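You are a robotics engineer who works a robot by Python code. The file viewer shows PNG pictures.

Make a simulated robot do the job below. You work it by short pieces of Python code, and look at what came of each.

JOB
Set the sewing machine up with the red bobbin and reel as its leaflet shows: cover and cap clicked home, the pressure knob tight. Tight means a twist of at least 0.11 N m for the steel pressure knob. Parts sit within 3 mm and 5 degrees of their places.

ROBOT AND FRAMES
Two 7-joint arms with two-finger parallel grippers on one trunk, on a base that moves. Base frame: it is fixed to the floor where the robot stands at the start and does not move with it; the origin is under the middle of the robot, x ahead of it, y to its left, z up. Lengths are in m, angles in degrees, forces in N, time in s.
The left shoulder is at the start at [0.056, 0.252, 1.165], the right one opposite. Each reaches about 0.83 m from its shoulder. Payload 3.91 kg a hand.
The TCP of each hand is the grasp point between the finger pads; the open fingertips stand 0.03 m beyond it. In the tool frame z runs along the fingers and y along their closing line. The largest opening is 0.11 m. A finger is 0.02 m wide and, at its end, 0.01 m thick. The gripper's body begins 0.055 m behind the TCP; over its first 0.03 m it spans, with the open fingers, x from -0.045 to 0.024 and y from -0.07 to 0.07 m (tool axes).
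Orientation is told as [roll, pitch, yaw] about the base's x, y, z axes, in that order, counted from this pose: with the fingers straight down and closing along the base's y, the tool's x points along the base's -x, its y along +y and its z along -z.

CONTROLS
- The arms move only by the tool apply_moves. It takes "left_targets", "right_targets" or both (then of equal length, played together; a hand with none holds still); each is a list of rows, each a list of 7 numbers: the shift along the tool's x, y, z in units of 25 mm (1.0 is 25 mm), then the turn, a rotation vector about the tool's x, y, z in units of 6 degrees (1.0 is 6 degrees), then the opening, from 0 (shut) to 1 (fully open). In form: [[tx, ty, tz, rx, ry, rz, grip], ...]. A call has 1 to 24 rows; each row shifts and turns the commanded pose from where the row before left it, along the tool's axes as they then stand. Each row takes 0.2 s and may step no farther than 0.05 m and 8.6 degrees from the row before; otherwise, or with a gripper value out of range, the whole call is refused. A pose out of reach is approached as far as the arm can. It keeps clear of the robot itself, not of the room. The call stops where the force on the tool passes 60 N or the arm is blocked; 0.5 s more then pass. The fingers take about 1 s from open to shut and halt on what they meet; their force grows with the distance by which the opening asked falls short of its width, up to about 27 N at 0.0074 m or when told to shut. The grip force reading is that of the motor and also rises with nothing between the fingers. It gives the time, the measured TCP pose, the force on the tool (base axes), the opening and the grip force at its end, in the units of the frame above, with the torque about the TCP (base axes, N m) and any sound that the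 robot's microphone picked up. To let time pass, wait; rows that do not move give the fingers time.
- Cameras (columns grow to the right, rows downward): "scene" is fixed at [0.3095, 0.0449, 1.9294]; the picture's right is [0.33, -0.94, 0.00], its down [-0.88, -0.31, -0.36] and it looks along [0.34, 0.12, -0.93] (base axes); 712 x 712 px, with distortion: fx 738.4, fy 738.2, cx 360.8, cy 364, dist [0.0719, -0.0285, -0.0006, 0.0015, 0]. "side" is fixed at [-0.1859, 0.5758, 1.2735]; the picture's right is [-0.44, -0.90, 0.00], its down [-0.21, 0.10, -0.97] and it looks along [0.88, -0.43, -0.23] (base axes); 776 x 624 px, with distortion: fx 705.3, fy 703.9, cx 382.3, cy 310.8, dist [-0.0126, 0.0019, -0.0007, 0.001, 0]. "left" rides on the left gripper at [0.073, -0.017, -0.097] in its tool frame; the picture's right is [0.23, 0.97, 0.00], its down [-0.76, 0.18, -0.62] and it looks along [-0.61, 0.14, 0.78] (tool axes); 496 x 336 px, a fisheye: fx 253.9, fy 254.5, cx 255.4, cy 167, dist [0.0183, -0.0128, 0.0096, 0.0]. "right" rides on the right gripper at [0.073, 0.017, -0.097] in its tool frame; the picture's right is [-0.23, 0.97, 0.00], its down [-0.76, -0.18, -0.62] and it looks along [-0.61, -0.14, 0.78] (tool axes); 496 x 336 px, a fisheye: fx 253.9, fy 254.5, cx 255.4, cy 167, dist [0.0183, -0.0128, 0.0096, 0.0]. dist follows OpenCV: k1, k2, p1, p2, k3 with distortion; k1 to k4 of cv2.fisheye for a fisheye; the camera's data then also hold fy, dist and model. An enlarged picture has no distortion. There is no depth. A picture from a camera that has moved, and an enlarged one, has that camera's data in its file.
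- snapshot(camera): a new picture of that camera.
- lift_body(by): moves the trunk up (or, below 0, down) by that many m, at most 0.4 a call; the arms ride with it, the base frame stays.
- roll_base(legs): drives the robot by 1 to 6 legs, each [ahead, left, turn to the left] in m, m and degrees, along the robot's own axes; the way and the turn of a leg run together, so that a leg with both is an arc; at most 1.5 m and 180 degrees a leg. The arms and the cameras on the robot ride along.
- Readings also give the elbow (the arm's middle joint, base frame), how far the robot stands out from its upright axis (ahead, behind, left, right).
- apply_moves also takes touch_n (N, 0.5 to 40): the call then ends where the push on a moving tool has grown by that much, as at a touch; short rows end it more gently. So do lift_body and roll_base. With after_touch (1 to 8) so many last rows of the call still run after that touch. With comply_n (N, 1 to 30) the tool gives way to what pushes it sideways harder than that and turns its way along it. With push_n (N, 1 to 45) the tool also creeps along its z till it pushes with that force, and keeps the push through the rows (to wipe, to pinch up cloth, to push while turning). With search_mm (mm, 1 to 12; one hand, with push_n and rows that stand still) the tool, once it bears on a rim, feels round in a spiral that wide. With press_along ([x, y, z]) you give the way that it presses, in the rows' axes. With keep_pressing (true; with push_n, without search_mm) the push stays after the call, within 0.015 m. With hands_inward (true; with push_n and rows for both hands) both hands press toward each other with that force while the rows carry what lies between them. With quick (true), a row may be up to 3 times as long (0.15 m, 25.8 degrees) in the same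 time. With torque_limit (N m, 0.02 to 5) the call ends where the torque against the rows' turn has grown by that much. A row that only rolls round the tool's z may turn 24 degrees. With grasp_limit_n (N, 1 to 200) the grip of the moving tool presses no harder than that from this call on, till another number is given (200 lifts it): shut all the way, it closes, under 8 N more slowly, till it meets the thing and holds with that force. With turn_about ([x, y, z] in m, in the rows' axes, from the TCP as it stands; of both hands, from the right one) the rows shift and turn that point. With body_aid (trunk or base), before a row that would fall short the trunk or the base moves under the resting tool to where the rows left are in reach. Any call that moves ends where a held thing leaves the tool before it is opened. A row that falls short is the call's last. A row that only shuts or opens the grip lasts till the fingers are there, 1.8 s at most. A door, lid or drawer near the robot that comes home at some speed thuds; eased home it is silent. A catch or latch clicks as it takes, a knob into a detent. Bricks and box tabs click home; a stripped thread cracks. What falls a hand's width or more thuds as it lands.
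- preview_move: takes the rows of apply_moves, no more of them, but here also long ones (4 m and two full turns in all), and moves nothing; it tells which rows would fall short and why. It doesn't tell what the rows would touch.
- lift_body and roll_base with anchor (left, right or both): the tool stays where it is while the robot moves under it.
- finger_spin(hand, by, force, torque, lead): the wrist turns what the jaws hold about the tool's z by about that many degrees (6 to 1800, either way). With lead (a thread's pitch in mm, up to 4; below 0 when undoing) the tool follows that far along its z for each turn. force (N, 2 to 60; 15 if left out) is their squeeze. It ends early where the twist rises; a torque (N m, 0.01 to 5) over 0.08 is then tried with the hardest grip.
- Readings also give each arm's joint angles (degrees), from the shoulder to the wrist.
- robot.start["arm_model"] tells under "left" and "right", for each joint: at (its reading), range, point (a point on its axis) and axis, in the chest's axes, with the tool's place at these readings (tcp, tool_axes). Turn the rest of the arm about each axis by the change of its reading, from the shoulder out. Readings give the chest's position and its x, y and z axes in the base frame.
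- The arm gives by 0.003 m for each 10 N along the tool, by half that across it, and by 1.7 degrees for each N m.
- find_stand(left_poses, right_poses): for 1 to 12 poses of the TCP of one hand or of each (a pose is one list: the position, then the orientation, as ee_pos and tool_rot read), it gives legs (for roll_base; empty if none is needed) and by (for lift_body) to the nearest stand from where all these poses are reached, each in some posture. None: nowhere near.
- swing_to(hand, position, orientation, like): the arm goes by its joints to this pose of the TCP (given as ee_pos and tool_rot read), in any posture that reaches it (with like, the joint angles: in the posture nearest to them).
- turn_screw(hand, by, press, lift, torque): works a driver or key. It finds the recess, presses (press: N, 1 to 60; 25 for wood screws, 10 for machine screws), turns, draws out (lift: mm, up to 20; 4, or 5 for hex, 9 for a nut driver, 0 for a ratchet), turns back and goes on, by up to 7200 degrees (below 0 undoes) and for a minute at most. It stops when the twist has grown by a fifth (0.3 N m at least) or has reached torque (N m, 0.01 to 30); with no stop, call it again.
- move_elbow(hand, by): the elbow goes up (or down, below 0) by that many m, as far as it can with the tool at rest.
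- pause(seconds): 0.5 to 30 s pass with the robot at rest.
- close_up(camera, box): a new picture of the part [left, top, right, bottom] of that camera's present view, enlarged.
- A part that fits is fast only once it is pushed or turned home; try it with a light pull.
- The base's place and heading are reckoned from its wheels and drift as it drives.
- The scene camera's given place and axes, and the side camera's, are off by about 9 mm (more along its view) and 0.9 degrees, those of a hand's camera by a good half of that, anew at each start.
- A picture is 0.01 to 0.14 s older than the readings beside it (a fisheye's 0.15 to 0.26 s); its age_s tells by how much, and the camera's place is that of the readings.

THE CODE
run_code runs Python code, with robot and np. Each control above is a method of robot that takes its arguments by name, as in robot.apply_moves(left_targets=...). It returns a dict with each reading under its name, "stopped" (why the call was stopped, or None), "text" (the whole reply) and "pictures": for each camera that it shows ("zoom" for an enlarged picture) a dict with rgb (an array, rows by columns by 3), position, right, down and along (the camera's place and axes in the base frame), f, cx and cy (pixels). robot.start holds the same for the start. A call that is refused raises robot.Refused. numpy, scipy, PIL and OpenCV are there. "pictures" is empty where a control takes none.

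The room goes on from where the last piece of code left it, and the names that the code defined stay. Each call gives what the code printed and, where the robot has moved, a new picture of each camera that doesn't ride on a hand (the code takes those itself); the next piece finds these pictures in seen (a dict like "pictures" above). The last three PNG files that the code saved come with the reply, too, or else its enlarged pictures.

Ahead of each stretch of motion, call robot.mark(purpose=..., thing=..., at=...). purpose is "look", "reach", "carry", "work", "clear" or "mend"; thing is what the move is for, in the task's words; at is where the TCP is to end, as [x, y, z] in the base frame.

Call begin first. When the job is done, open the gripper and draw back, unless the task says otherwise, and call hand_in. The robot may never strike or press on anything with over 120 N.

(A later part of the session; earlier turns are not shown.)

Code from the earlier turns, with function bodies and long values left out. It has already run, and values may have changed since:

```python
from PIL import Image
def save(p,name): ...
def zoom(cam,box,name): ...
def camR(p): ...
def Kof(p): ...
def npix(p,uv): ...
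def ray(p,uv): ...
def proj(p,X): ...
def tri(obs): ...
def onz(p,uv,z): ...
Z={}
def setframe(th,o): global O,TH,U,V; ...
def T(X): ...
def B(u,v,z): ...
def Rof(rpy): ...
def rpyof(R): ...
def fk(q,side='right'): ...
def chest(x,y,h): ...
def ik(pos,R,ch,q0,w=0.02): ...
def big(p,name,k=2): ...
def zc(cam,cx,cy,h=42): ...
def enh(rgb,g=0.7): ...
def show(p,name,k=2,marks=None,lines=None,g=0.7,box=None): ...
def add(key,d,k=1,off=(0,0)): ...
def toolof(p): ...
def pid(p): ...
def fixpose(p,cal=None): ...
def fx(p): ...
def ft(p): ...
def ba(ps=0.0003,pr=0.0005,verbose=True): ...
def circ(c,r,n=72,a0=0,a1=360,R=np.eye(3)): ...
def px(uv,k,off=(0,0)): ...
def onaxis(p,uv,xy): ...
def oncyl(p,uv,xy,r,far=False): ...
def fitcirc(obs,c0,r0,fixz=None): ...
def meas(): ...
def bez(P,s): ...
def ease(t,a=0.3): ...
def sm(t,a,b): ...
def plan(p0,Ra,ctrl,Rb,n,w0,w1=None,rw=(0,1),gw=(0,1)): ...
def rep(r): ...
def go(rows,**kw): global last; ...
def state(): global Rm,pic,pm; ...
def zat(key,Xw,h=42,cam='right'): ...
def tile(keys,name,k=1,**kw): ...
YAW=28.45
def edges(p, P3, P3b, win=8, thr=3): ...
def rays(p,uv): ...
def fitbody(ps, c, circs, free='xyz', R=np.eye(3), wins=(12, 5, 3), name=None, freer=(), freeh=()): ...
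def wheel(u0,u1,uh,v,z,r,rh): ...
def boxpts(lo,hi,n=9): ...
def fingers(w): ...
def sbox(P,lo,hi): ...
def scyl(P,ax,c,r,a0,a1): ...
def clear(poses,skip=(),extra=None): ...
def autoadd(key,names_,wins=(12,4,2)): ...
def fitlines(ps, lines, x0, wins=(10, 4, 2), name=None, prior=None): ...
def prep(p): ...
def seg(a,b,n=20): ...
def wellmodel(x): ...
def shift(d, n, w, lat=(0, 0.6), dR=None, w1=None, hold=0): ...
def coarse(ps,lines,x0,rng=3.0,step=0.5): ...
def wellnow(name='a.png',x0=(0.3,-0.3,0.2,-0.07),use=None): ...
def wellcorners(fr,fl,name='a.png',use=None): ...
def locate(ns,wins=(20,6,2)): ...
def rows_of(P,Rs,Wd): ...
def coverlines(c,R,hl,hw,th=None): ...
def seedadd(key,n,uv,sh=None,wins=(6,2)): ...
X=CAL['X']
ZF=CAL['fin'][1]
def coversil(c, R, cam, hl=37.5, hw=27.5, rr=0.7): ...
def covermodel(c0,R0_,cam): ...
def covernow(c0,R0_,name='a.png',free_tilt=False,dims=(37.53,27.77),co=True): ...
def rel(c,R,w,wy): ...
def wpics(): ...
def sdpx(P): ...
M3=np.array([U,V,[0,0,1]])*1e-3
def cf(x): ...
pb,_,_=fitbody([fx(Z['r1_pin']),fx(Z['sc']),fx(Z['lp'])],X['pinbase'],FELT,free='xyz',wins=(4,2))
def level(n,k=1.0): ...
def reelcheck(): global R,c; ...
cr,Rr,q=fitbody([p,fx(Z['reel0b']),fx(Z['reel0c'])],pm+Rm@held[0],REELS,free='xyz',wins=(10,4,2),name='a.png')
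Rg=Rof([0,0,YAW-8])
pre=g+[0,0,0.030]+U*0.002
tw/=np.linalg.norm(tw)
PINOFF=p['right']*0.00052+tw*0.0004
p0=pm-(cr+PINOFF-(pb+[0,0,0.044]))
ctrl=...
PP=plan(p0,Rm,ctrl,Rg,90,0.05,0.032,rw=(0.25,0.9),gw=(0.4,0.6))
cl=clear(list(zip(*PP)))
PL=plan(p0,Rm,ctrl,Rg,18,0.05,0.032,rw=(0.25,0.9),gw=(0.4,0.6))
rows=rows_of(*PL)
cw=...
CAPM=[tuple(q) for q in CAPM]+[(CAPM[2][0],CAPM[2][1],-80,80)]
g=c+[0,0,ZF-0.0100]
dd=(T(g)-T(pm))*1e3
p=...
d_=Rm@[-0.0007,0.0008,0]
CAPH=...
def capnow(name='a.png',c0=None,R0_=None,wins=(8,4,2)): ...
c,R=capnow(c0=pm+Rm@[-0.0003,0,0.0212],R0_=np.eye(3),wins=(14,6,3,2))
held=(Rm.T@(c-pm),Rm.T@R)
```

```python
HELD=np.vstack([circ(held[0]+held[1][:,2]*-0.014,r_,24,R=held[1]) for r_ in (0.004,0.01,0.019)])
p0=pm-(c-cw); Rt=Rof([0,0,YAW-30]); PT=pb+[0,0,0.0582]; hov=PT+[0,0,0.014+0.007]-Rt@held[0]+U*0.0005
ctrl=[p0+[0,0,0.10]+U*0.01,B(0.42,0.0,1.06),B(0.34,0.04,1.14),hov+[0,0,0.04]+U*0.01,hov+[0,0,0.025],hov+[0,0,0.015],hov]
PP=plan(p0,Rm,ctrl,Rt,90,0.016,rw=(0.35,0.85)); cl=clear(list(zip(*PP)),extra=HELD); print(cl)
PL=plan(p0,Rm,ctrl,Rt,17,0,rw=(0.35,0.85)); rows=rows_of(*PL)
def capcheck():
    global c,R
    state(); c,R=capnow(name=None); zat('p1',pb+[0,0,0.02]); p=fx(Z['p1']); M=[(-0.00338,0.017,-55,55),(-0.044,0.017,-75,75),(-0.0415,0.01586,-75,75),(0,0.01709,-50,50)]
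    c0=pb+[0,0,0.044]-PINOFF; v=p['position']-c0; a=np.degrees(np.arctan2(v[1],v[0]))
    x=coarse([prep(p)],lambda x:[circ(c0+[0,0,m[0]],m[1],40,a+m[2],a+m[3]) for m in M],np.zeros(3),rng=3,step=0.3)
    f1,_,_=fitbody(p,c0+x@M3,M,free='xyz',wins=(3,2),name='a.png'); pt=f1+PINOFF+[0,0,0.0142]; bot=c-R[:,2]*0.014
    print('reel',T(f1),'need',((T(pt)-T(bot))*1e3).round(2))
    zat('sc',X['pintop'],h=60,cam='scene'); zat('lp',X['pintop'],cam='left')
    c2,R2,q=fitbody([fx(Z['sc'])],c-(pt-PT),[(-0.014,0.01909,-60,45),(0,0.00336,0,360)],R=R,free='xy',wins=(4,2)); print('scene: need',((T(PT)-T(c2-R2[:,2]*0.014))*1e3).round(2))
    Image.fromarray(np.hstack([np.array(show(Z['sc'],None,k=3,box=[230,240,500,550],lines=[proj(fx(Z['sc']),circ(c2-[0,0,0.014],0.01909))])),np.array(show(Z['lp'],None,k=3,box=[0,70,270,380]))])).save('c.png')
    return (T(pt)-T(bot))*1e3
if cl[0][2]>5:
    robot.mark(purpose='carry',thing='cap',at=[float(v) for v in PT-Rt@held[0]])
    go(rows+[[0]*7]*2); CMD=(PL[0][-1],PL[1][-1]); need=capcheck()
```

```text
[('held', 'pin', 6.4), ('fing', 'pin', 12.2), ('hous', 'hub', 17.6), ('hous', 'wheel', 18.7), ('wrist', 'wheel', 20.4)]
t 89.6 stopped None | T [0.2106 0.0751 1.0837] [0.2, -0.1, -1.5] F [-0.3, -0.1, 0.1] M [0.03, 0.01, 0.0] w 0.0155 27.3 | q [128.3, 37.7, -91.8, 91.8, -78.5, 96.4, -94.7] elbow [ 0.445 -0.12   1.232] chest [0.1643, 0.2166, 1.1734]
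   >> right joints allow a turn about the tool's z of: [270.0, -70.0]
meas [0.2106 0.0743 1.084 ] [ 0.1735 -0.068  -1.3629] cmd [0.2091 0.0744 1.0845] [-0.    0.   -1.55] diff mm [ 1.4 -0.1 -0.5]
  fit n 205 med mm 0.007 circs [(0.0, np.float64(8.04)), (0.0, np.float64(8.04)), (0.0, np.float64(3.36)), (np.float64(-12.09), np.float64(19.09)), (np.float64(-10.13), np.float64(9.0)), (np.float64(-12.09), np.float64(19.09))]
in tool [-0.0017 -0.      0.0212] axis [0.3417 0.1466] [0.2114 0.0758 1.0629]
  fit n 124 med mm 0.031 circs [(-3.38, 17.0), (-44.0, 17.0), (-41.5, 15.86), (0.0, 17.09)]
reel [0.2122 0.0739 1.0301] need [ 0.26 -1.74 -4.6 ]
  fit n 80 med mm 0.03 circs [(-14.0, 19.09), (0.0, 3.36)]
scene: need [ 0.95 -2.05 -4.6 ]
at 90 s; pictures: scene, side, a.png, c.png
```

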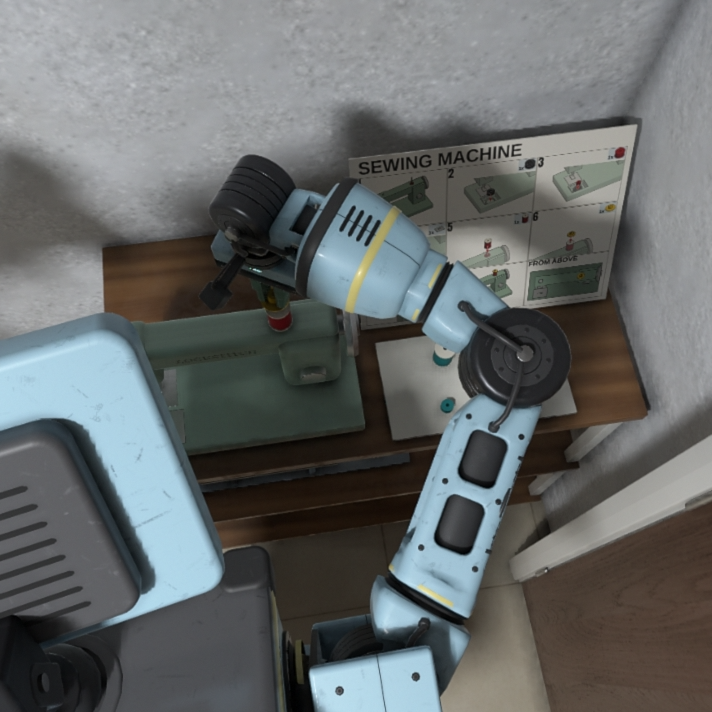

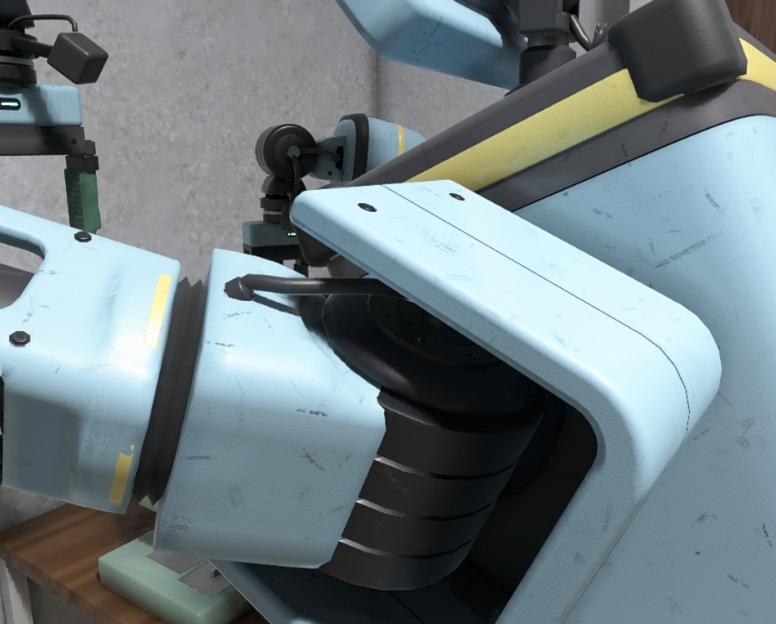

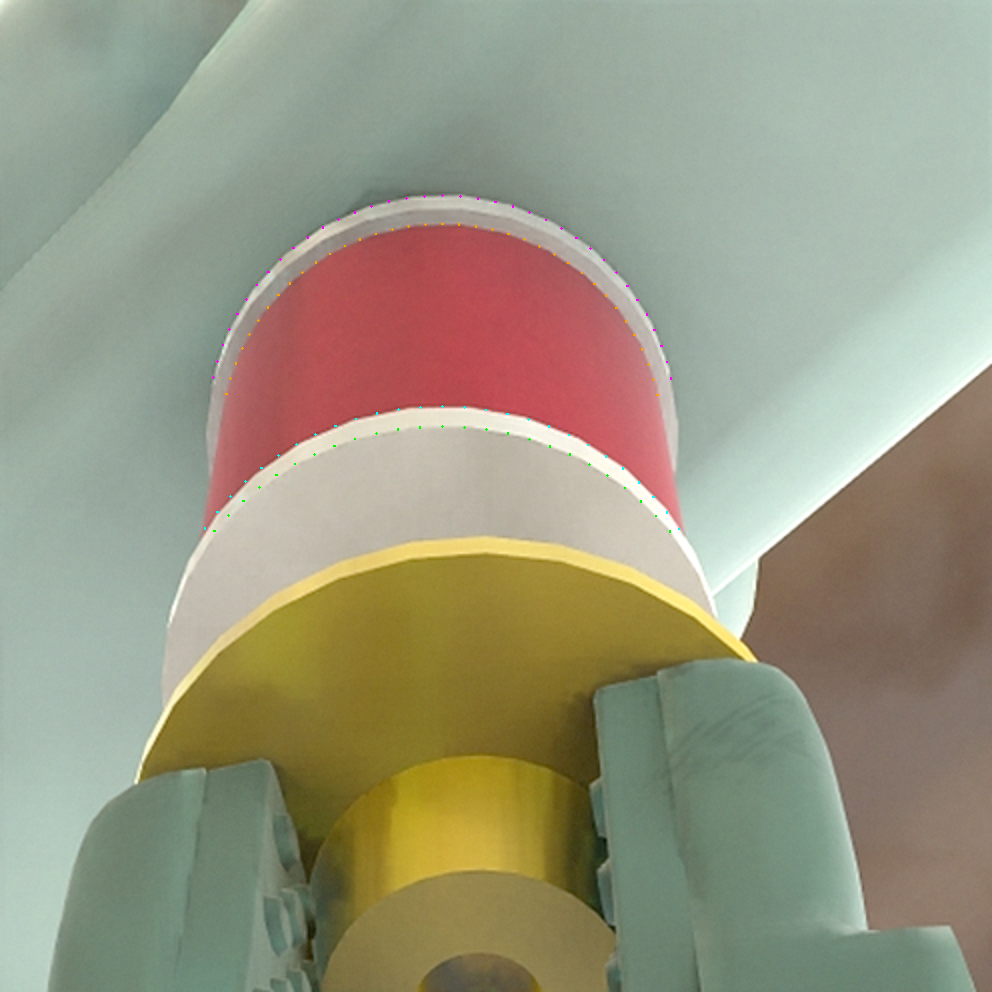

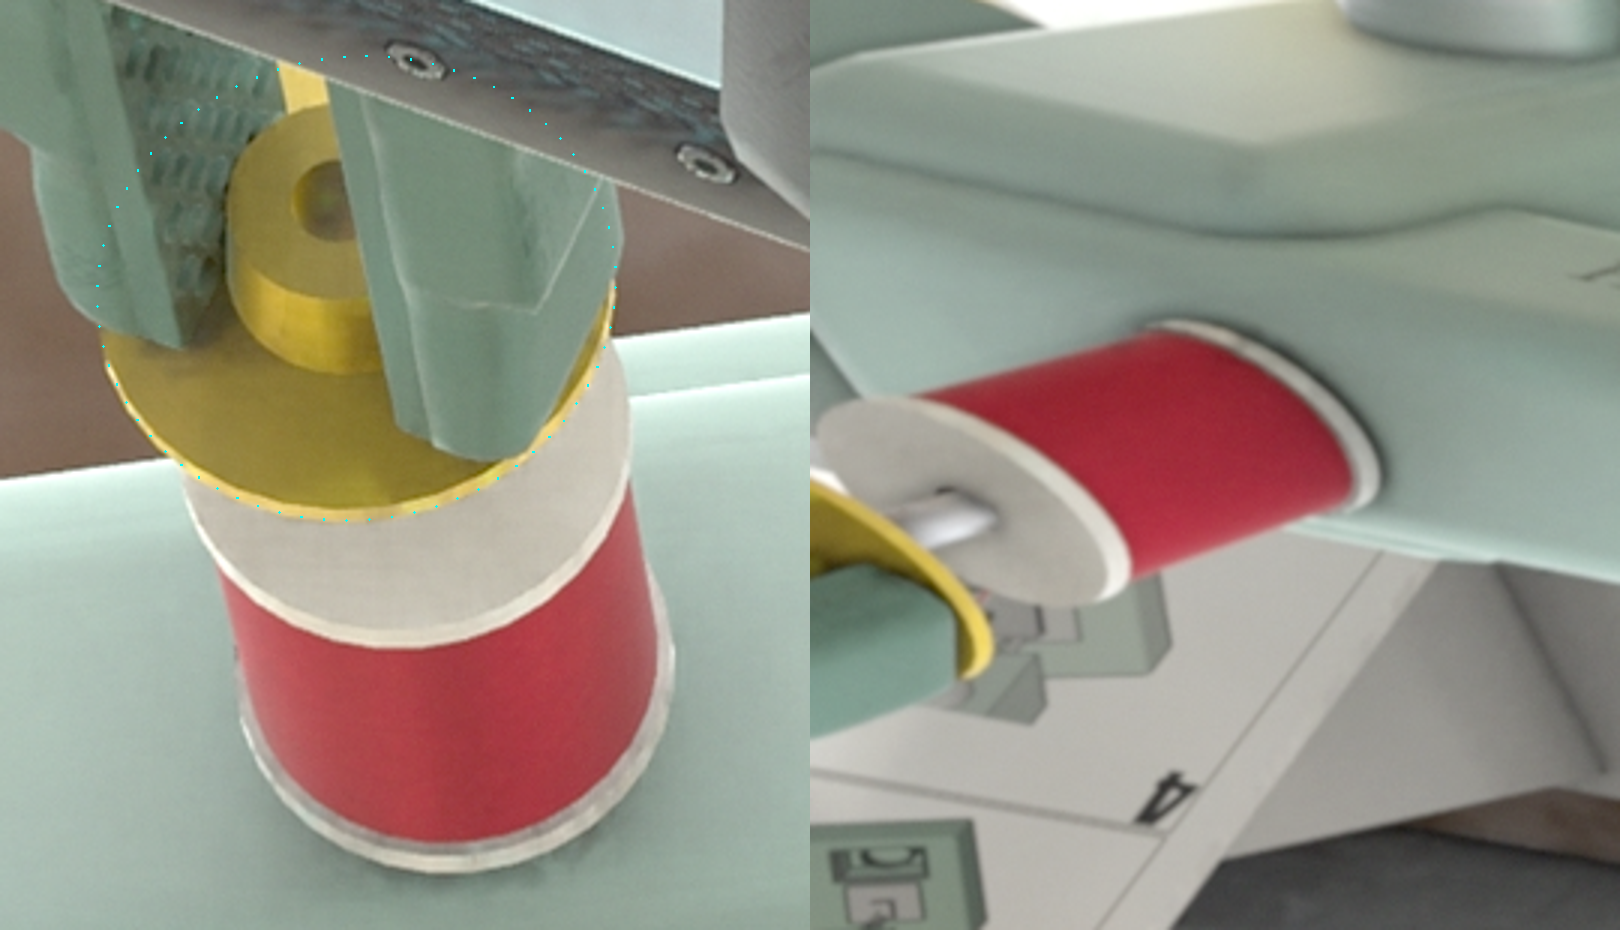

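```python
go(shift((0.35,-1.45,-3.3),3,0,hold=2)); need=capcheck()
```

```text
t 90.7 stopped None | T [0.2098 0.0755 1.0818] [0.2, -0.1, -1.4] F [0.5, -0.4, -0.8] M [-0.01, -0.02, 0.01] w 0.0155 27.1 | q [128.0, 38.0, -91.9, 92.3, -78.8, 96.1, -94.6] elbow [ 0.44  -0.124  1.231] chest [0.1642, 0.2166, 1.1734]
   >> right joints allow a turn about the tool's z of: [270.0, -70.0]
meas [0.2103 0.0735 1.0803] [ 0.2617 -0.0452 -1.4002] cmd [0.2091 0.0744 1.0845] [-0.    0.   -1.55] diff mm [ 1.1 -0.9 -4.2]
  fit n 204 med mm 0.003 circs [(0.0, np.float64(8.04)), (0.0, np.float64(8.04)), (0.0, np.float64(3.36)), (np.float64(-12.09), np.float64(19.09)), (np.float64(-10.13), np.float64(9.0)), (np.float64(-12.09), np.float64(19.09))]
in tool [-0.0017 -0.      0.0212] axis [0.3899 0.1605] [0.2111 0.075  1.0591]
  fit n 126 med mm 0.029 circs [(-3.38, 17.0), (-44.0, 17.0), (-41.5, 15.86), (0.0, 17.09)]
reel [0.2109 0.0741 1.03  ] need [-0.73 -0.74 -0.94]
  fit n 80 med mm 0.041 circs [(-14.0, 19.09), (0.0, 3.36)]
scene: need [-0.   -0.93 -0.94]
at 91 s; pictures: scene, side, a.png, c.png
```

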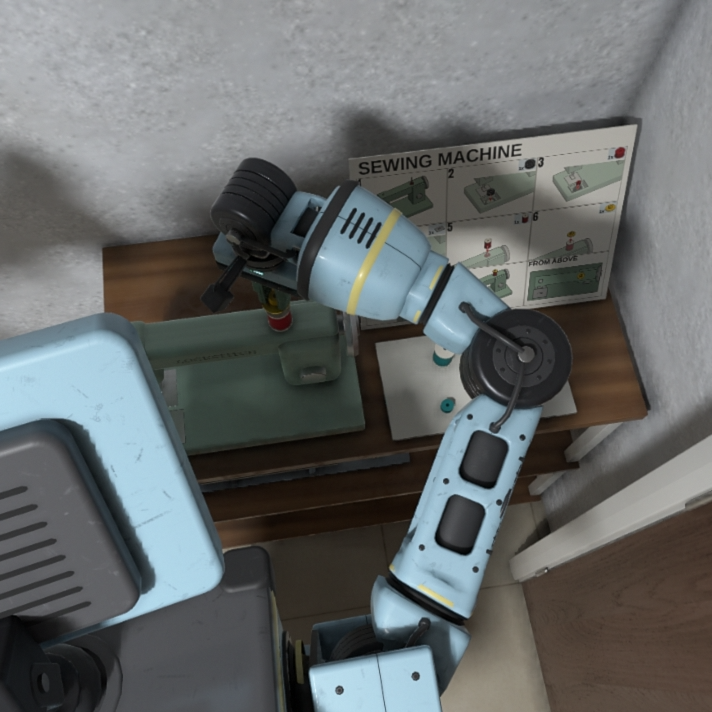

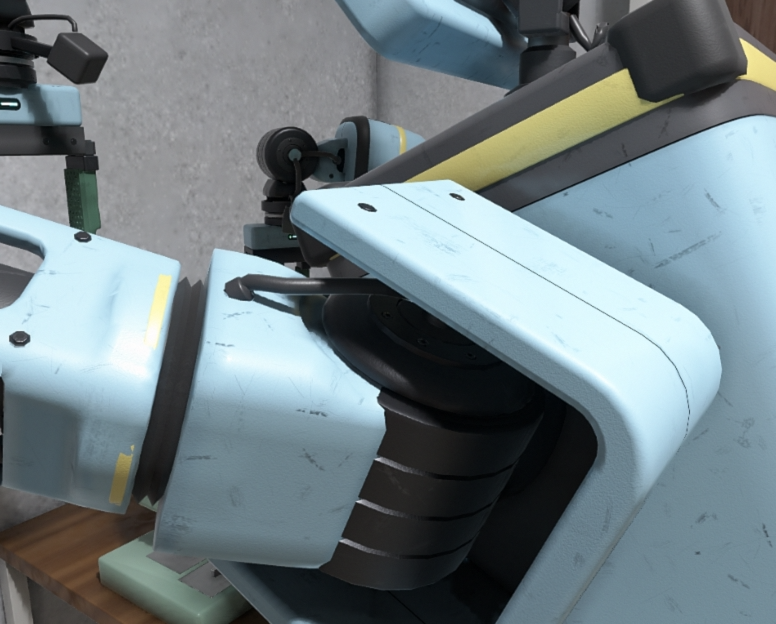

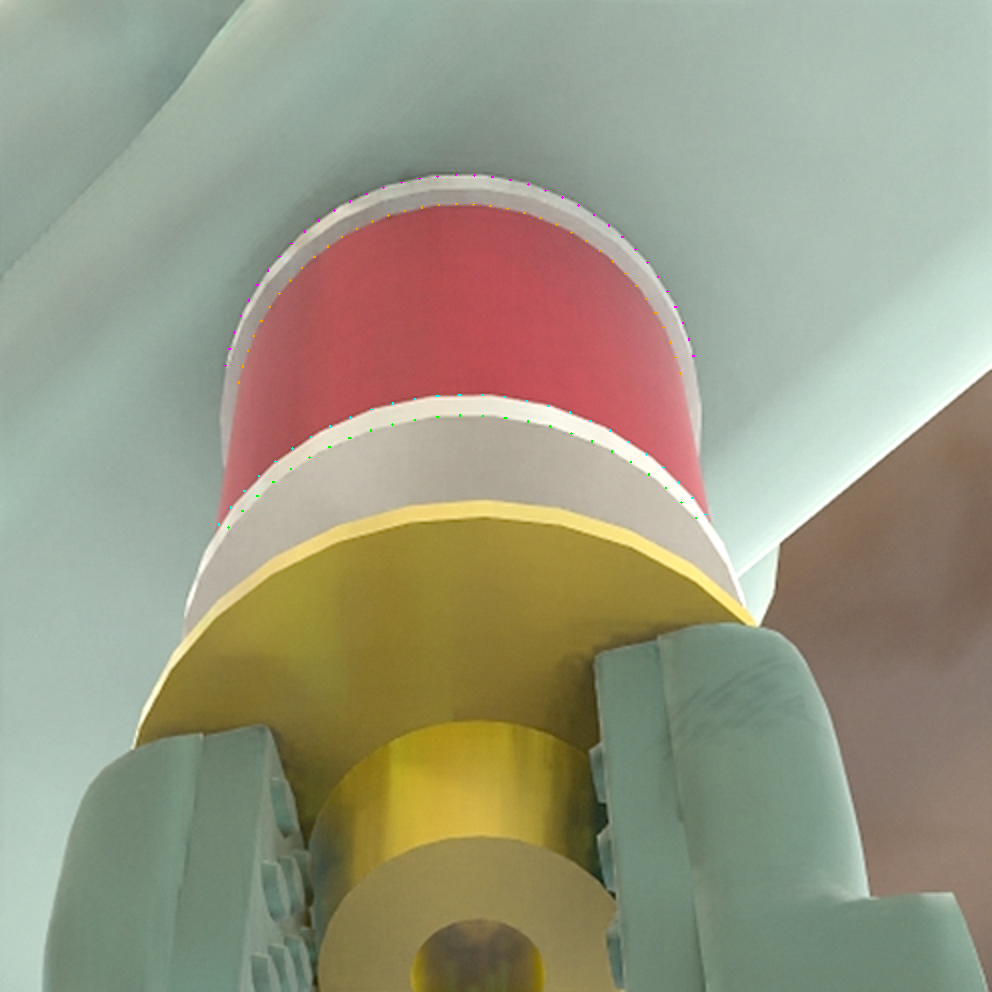

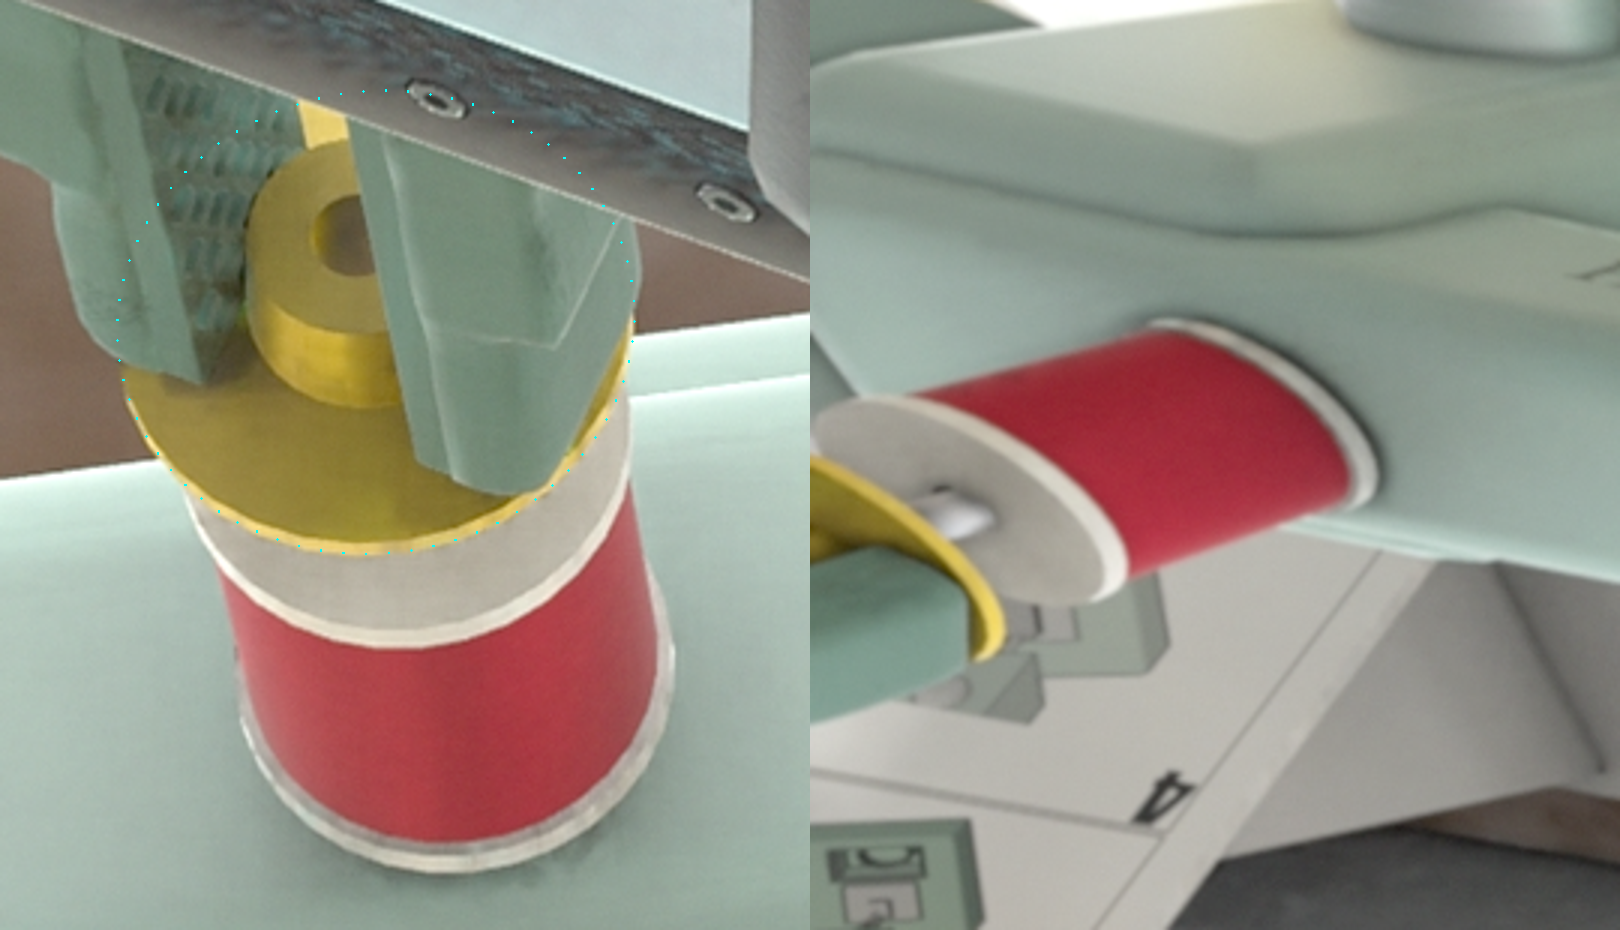

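```python
go(shift((-0.5,-0.4,-16),7,0,lat=(0,0.3),dR=level(R[:,2],0.5),hold=2),touch_n=8); state(); c,R=capnow()
zat('sc',X['pintop'],h=60,cam='scene'); zat('lp',X['pintop'],cam='left')
Image.fromarray(np.hstack([np.array(show(Z['sc'],None,k=3,box=[230,240,500,550])),np.array(show(Z['lp'],None,k=3,box=[0,70,270,380]))])).save('c.png')
```

```text
t 92.7 stopped None | T [0.2088 0.0741 1.0664] [-0.1, -0.3, -1.2] F [0.3, 1.5, -0.3] M [0.05, -0.01, 0.01] w 0.0155 27.5 | q [126.7, 38.2, -92.5, 93.1, -80.0, 95.0, -94.2] elbow [ 0.447 -0.123  1.223] chest [0.1643, 0.2168, 1.1734]
   >> right joints allow a turn about the tool's z of: [270.0, -70.0]
meas [0.2108 0.0744 1.0668] [-0.2857 -0.3096 -1.3922] cmd [0.2091 0.0744 1.0845] [-0.    0.   -1.55] diff mm [  1.6   0.  -17.7]
  fit n 187 med mm 0.02 circs [(0.0, np.float64(8.04)), (0.0, np.float64(8.04)), (0.0, np.float64(3.36)), (np.float64(-12.09), np.float64(19.09)), (np.float64(-10.13), np.float64(9.0)), (np.float64(-12.09), np.float64(19.09))]
in tool [-0.0017 -0.      0.0211] axis [-0.1589  0.1995] [0.2118 0.0758 1.0456]
at 93 s; pictures: scene, side, a.png, c.png
```

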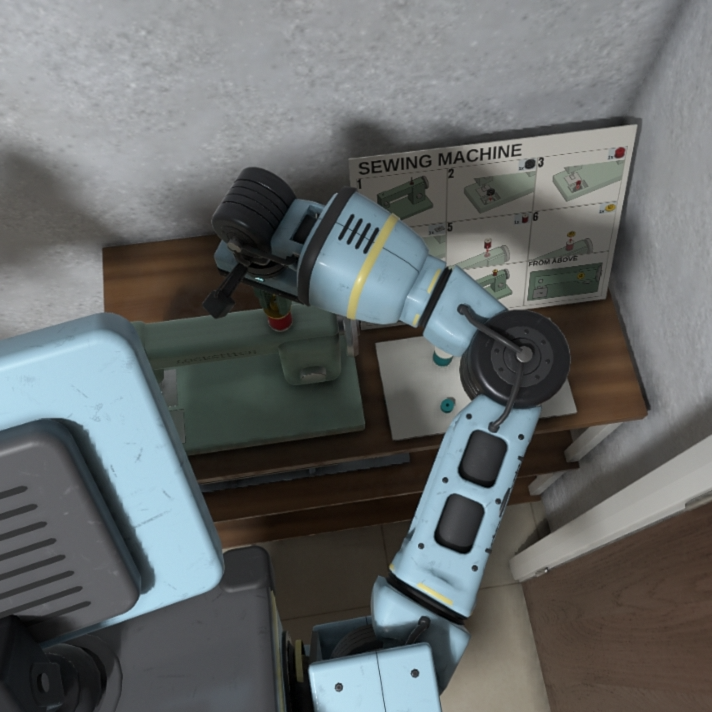

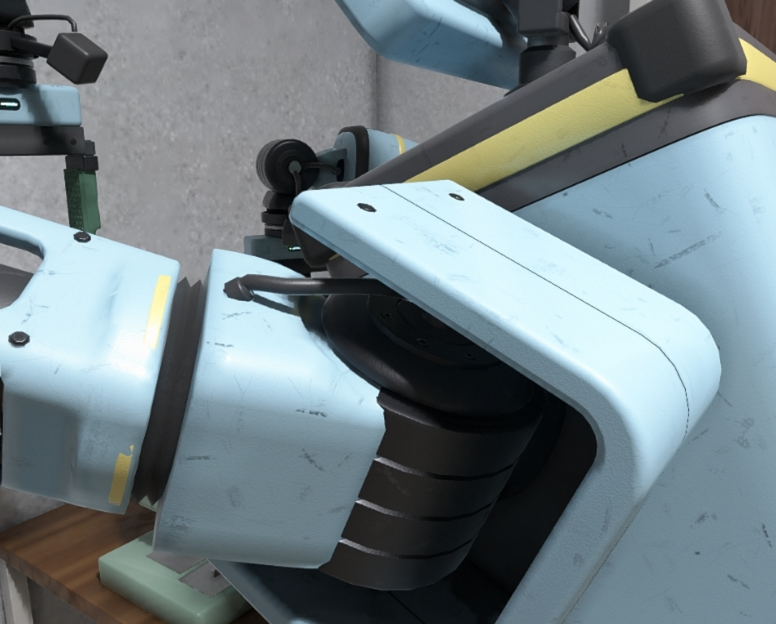

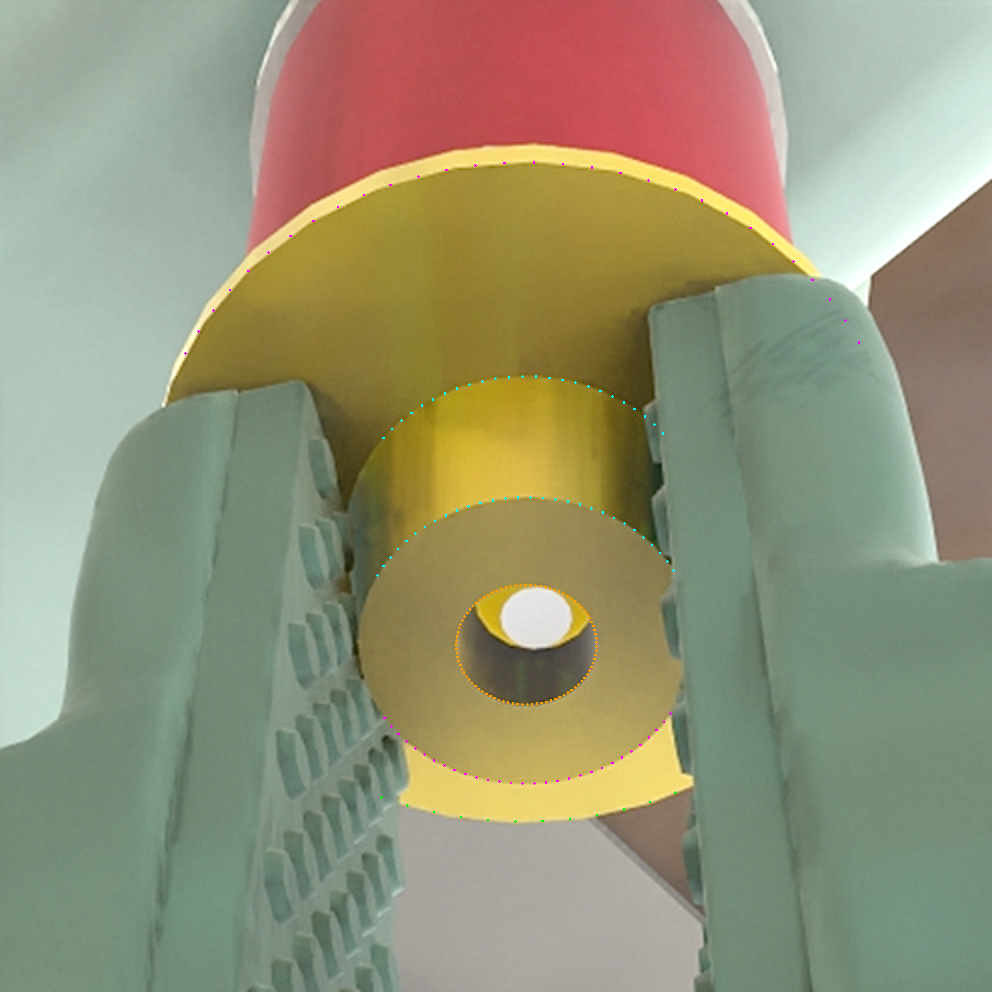

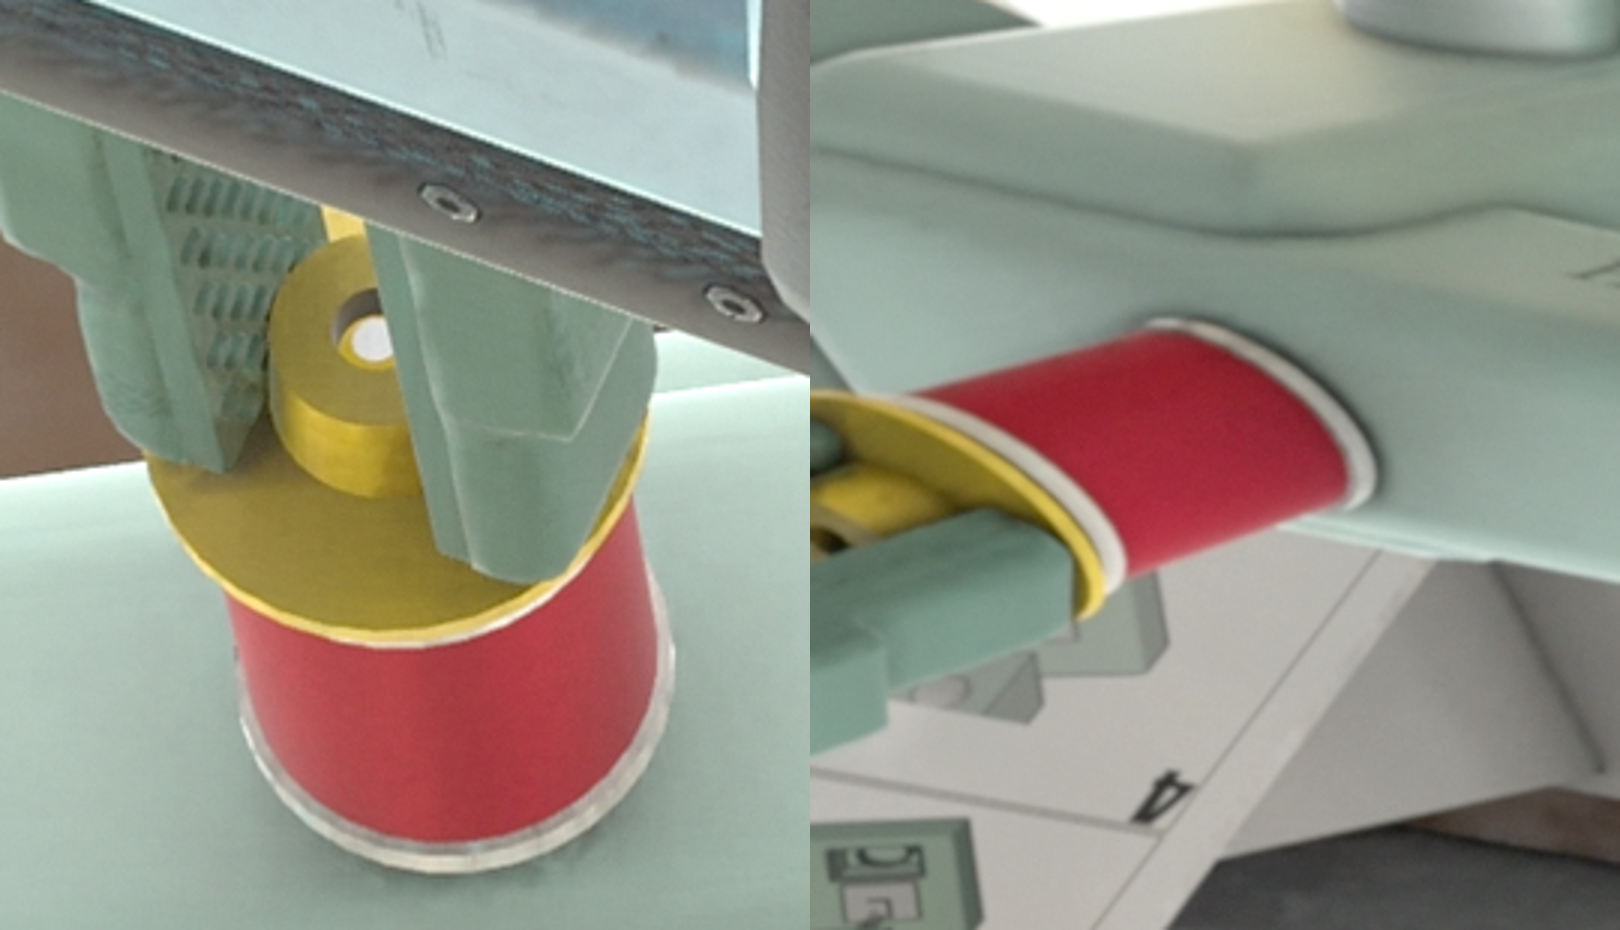

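```python
robot.mark(purpose='work',thing='cap',at=[float(v) for v in pm-[0,0,0.003]])
go(shift((-0.15,0.1,-5.5),4,0,hold=2)); state(); c,R=capnow()
```

```text
t 94.0 stopped None | T [0.2098 0.0742 1.0635] [-0.3, -0.5, -1.4] F [0.3, -0.8, 10.1] M [0.01, 0.0, 0.01] w 0.0155 27.2 | q [127.7, 38.1, -93.9, 93.2, -79.5, 94.1, -94.2] elbow [ 0.446 -0.125  1.227] chest [0.164, 0.2171, 1.1723]
   >> right joints allow a turn about the tool's z of: [270.0, -70.0]
meas [0.2104 0.0731 1.0647] [-0.0786 -0.4054 -1.4894] cmd [0.2091 0.0744 1.0845] [-0.    0.   -1.55] diff mm [  1.3  -1.2 -19.8]
  fit n 192 med mm 0.005 circs [(0.0, np.float64(8.04)), (0.0, np.float64(8.04)), (0.0, np.float64(3.36)), (np.float64(-12.09), np.float64(19.09)), (np.float64(-10.13), np.float64(9.0)), (np.float64(-12.09), np.float64(19.09))]
in tool [-0.0017 -0.      0.0211] axis [-0.0133  0.0096] [0.2114 0.0747 1.0436]
at 94 s; pictures: scene, side, a.png
```

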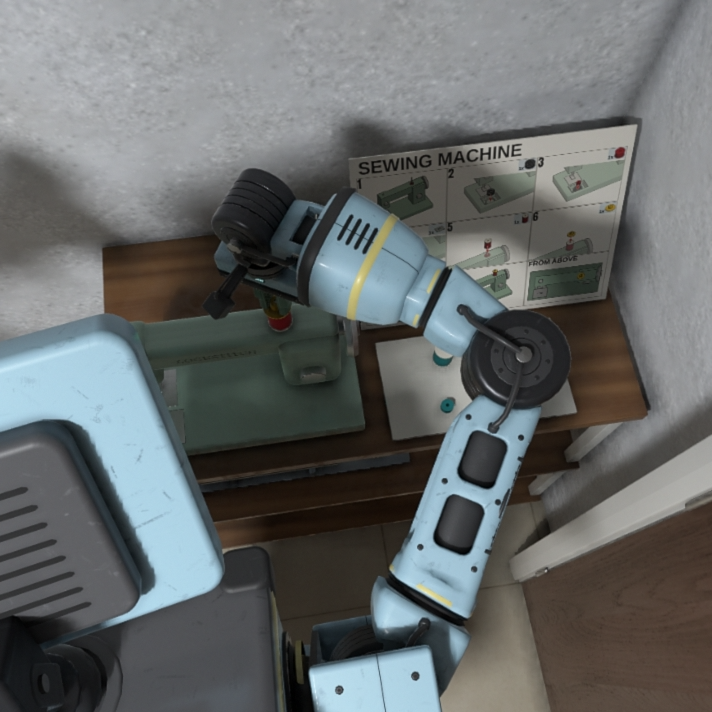

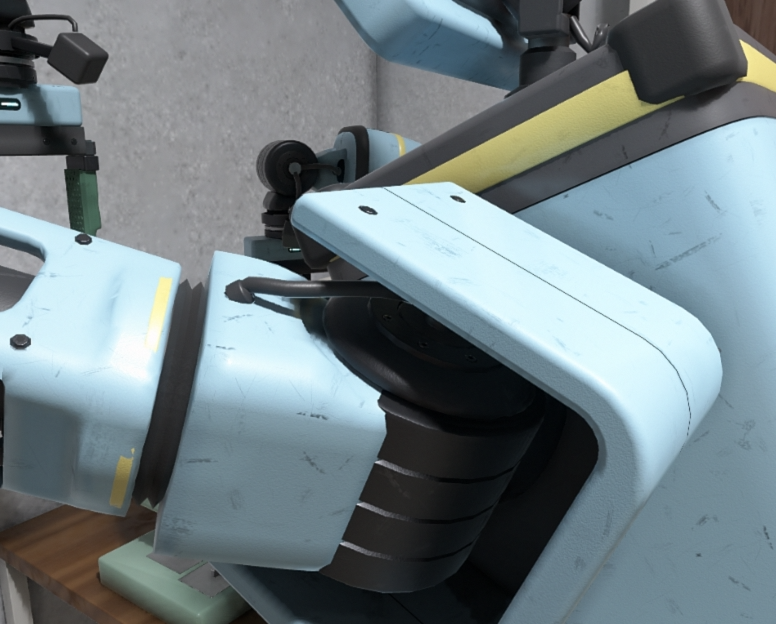

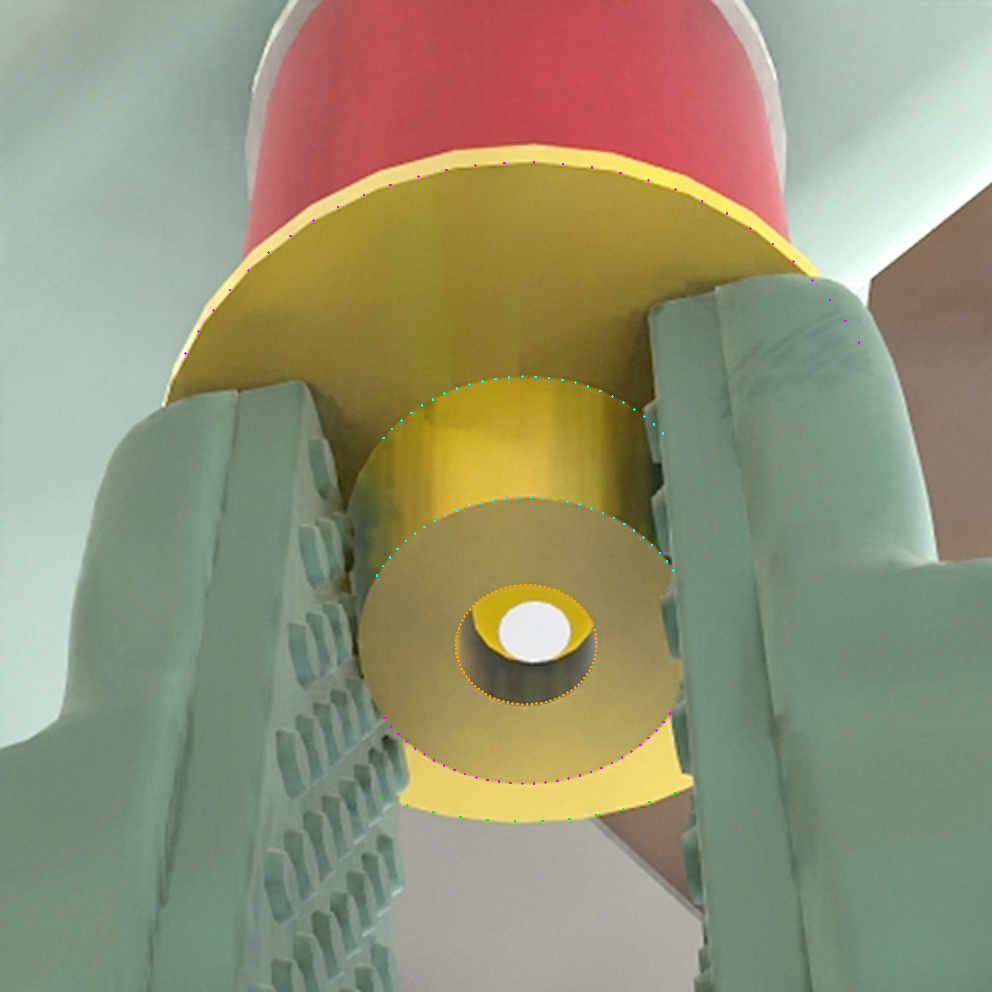

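```python
go(shift((0,0,-3),3,0,hold=2)); state(); c,R=capnow()
```

```text
t 95.1 stopped None | T [0.2088 0.0752 1.0654] [-0.2, -0.5, -1.3] F [0.5, -0.5, 13.8] M [-0.01, 0.01, 0.03] w 0.0155 27.2 | q [127.6, 38.1, -93.9, 93.2, -79.6, 93.9, -94.3] elbow [ 0.446 -0.125  1.23 ] chest [0.1638, 0.217, 1.1723]
   >> right joints allow a turn about the tool's z of: [270.0, -70.0]
   >> heard: snap
meas [0.209  0.0744 1.0637] [-0.0002 -0.5689 -1.3452] cmd [0.2091 0.0744 1.0845] [-0.    0.   -1.55] diff mm [ -0.1   0.  -20.8]
  fit n 189 med mm 0.019 circs [(0.0, np.float64(8.04)), (0.0, np.float64(8.04)), (0.0, np.float64(3.36)), (np.float64(-12.09), np.float64(19.09)), (np.float64(-10.13), np.float64(9.0)), (np.float64(-12.09), np.float64(19.09))]
in tool [-0.0016 -0.      0.0211] axis [-0.0511 -0.149 ] [0.21   0.076  1.0426]
at 95 s; pictures: scene, side, a.png
```

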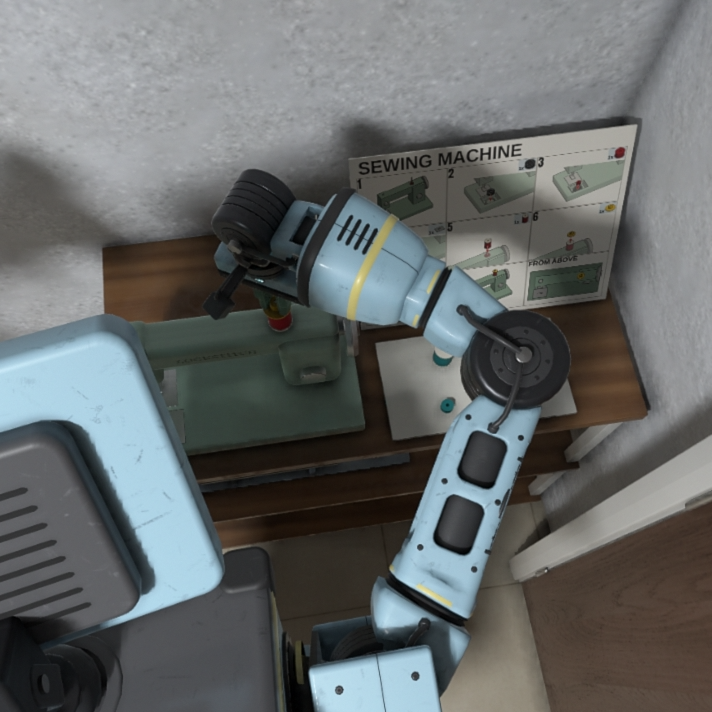

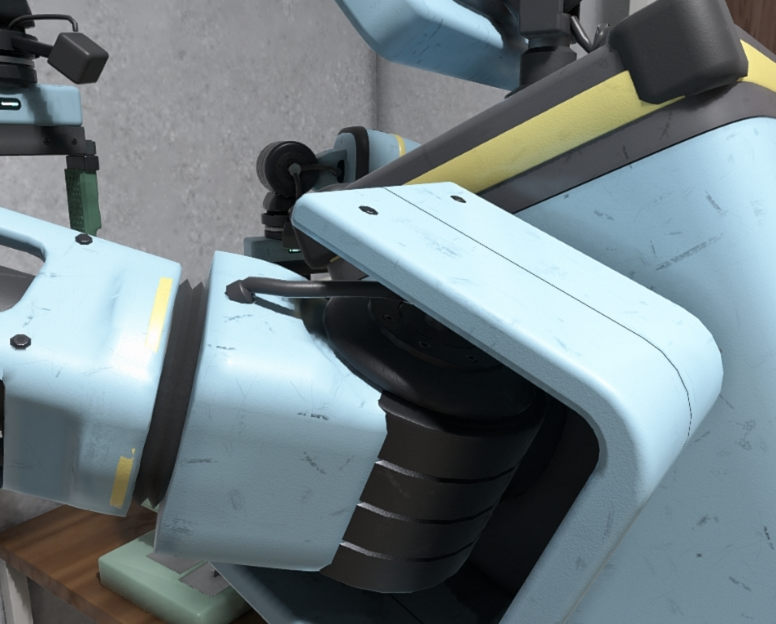

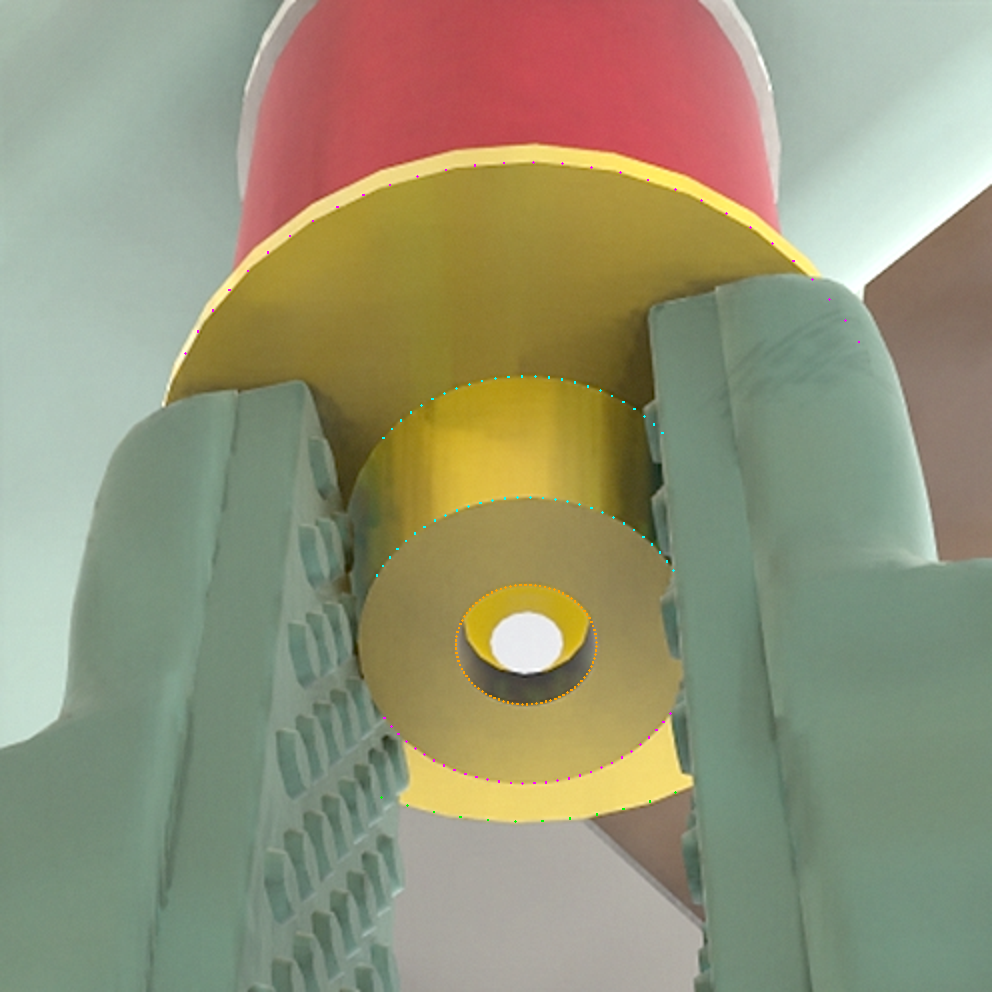

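```python
go(shift((0,0,6.0),3,0,hold=3)); state(); c,R=capnow()
zat('sc',X['knob'],h=60,cam='scene'); show(Z['sc'],'b.png',k=1,marks=proj(fx(Z['sc']),[X['knob']]))
zat('l_stud',X['stud'],cam='left')
ims=[show(Z['sd_top'],None,k=10,box=[105,250,165,310]),show(Z['r1_stud'],None,k=10,box=[250,312,310,372]),show(Z['l_stud'],None,k=5,box=[190,180,310,300])]; Image.fromarray(np.hstack([np.array(i) for i in ims])).save('c.png')
```

```text
t 96.4 stopped None | T [0.2088 0.0753 1.0654] [-0.2, -0.5, -1.3] F [2.0, 1.2, 2.5] M [0.04, -0.11, 0.01] w 0.0155 26.9 | q [127.6, 38.2, -93.8, 93.4, -79.6, 94.0, -94.1] elbow [ 0.446 -0.124  1.229] chest [0.1648, 0.2172, 1.1719]
   >> right joints allow a turn about the tool's z of: [270.0, -70.0]
meas [0.209  0.0744 1.0637] [-0.0355 -0.5524 -1.35  ] cmd [0.2091 0.0744 1.0845] [-0.    0.   -1.55] diff mm [ -0.1   0.1 -20.8]
  fit n 189 med mm 0.002 circs [(0.0, np.float64(8.04)), (0.0, np.float64(8.04)), (0.0, np.float64(3.36)), (np.float64(-12.09), np.float64(19.09)), (np.float64(-10.13), np.float64(9.0)), (np.float64(-12.09), np.float64(19.09))]
in tool [-0.0017 -0.      0.0211] axis [-0.0591 -0.0408] [0.21   0.076  1.0426]
at 96 s; pictures: scene, side, a.png, b.png, c.png
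```

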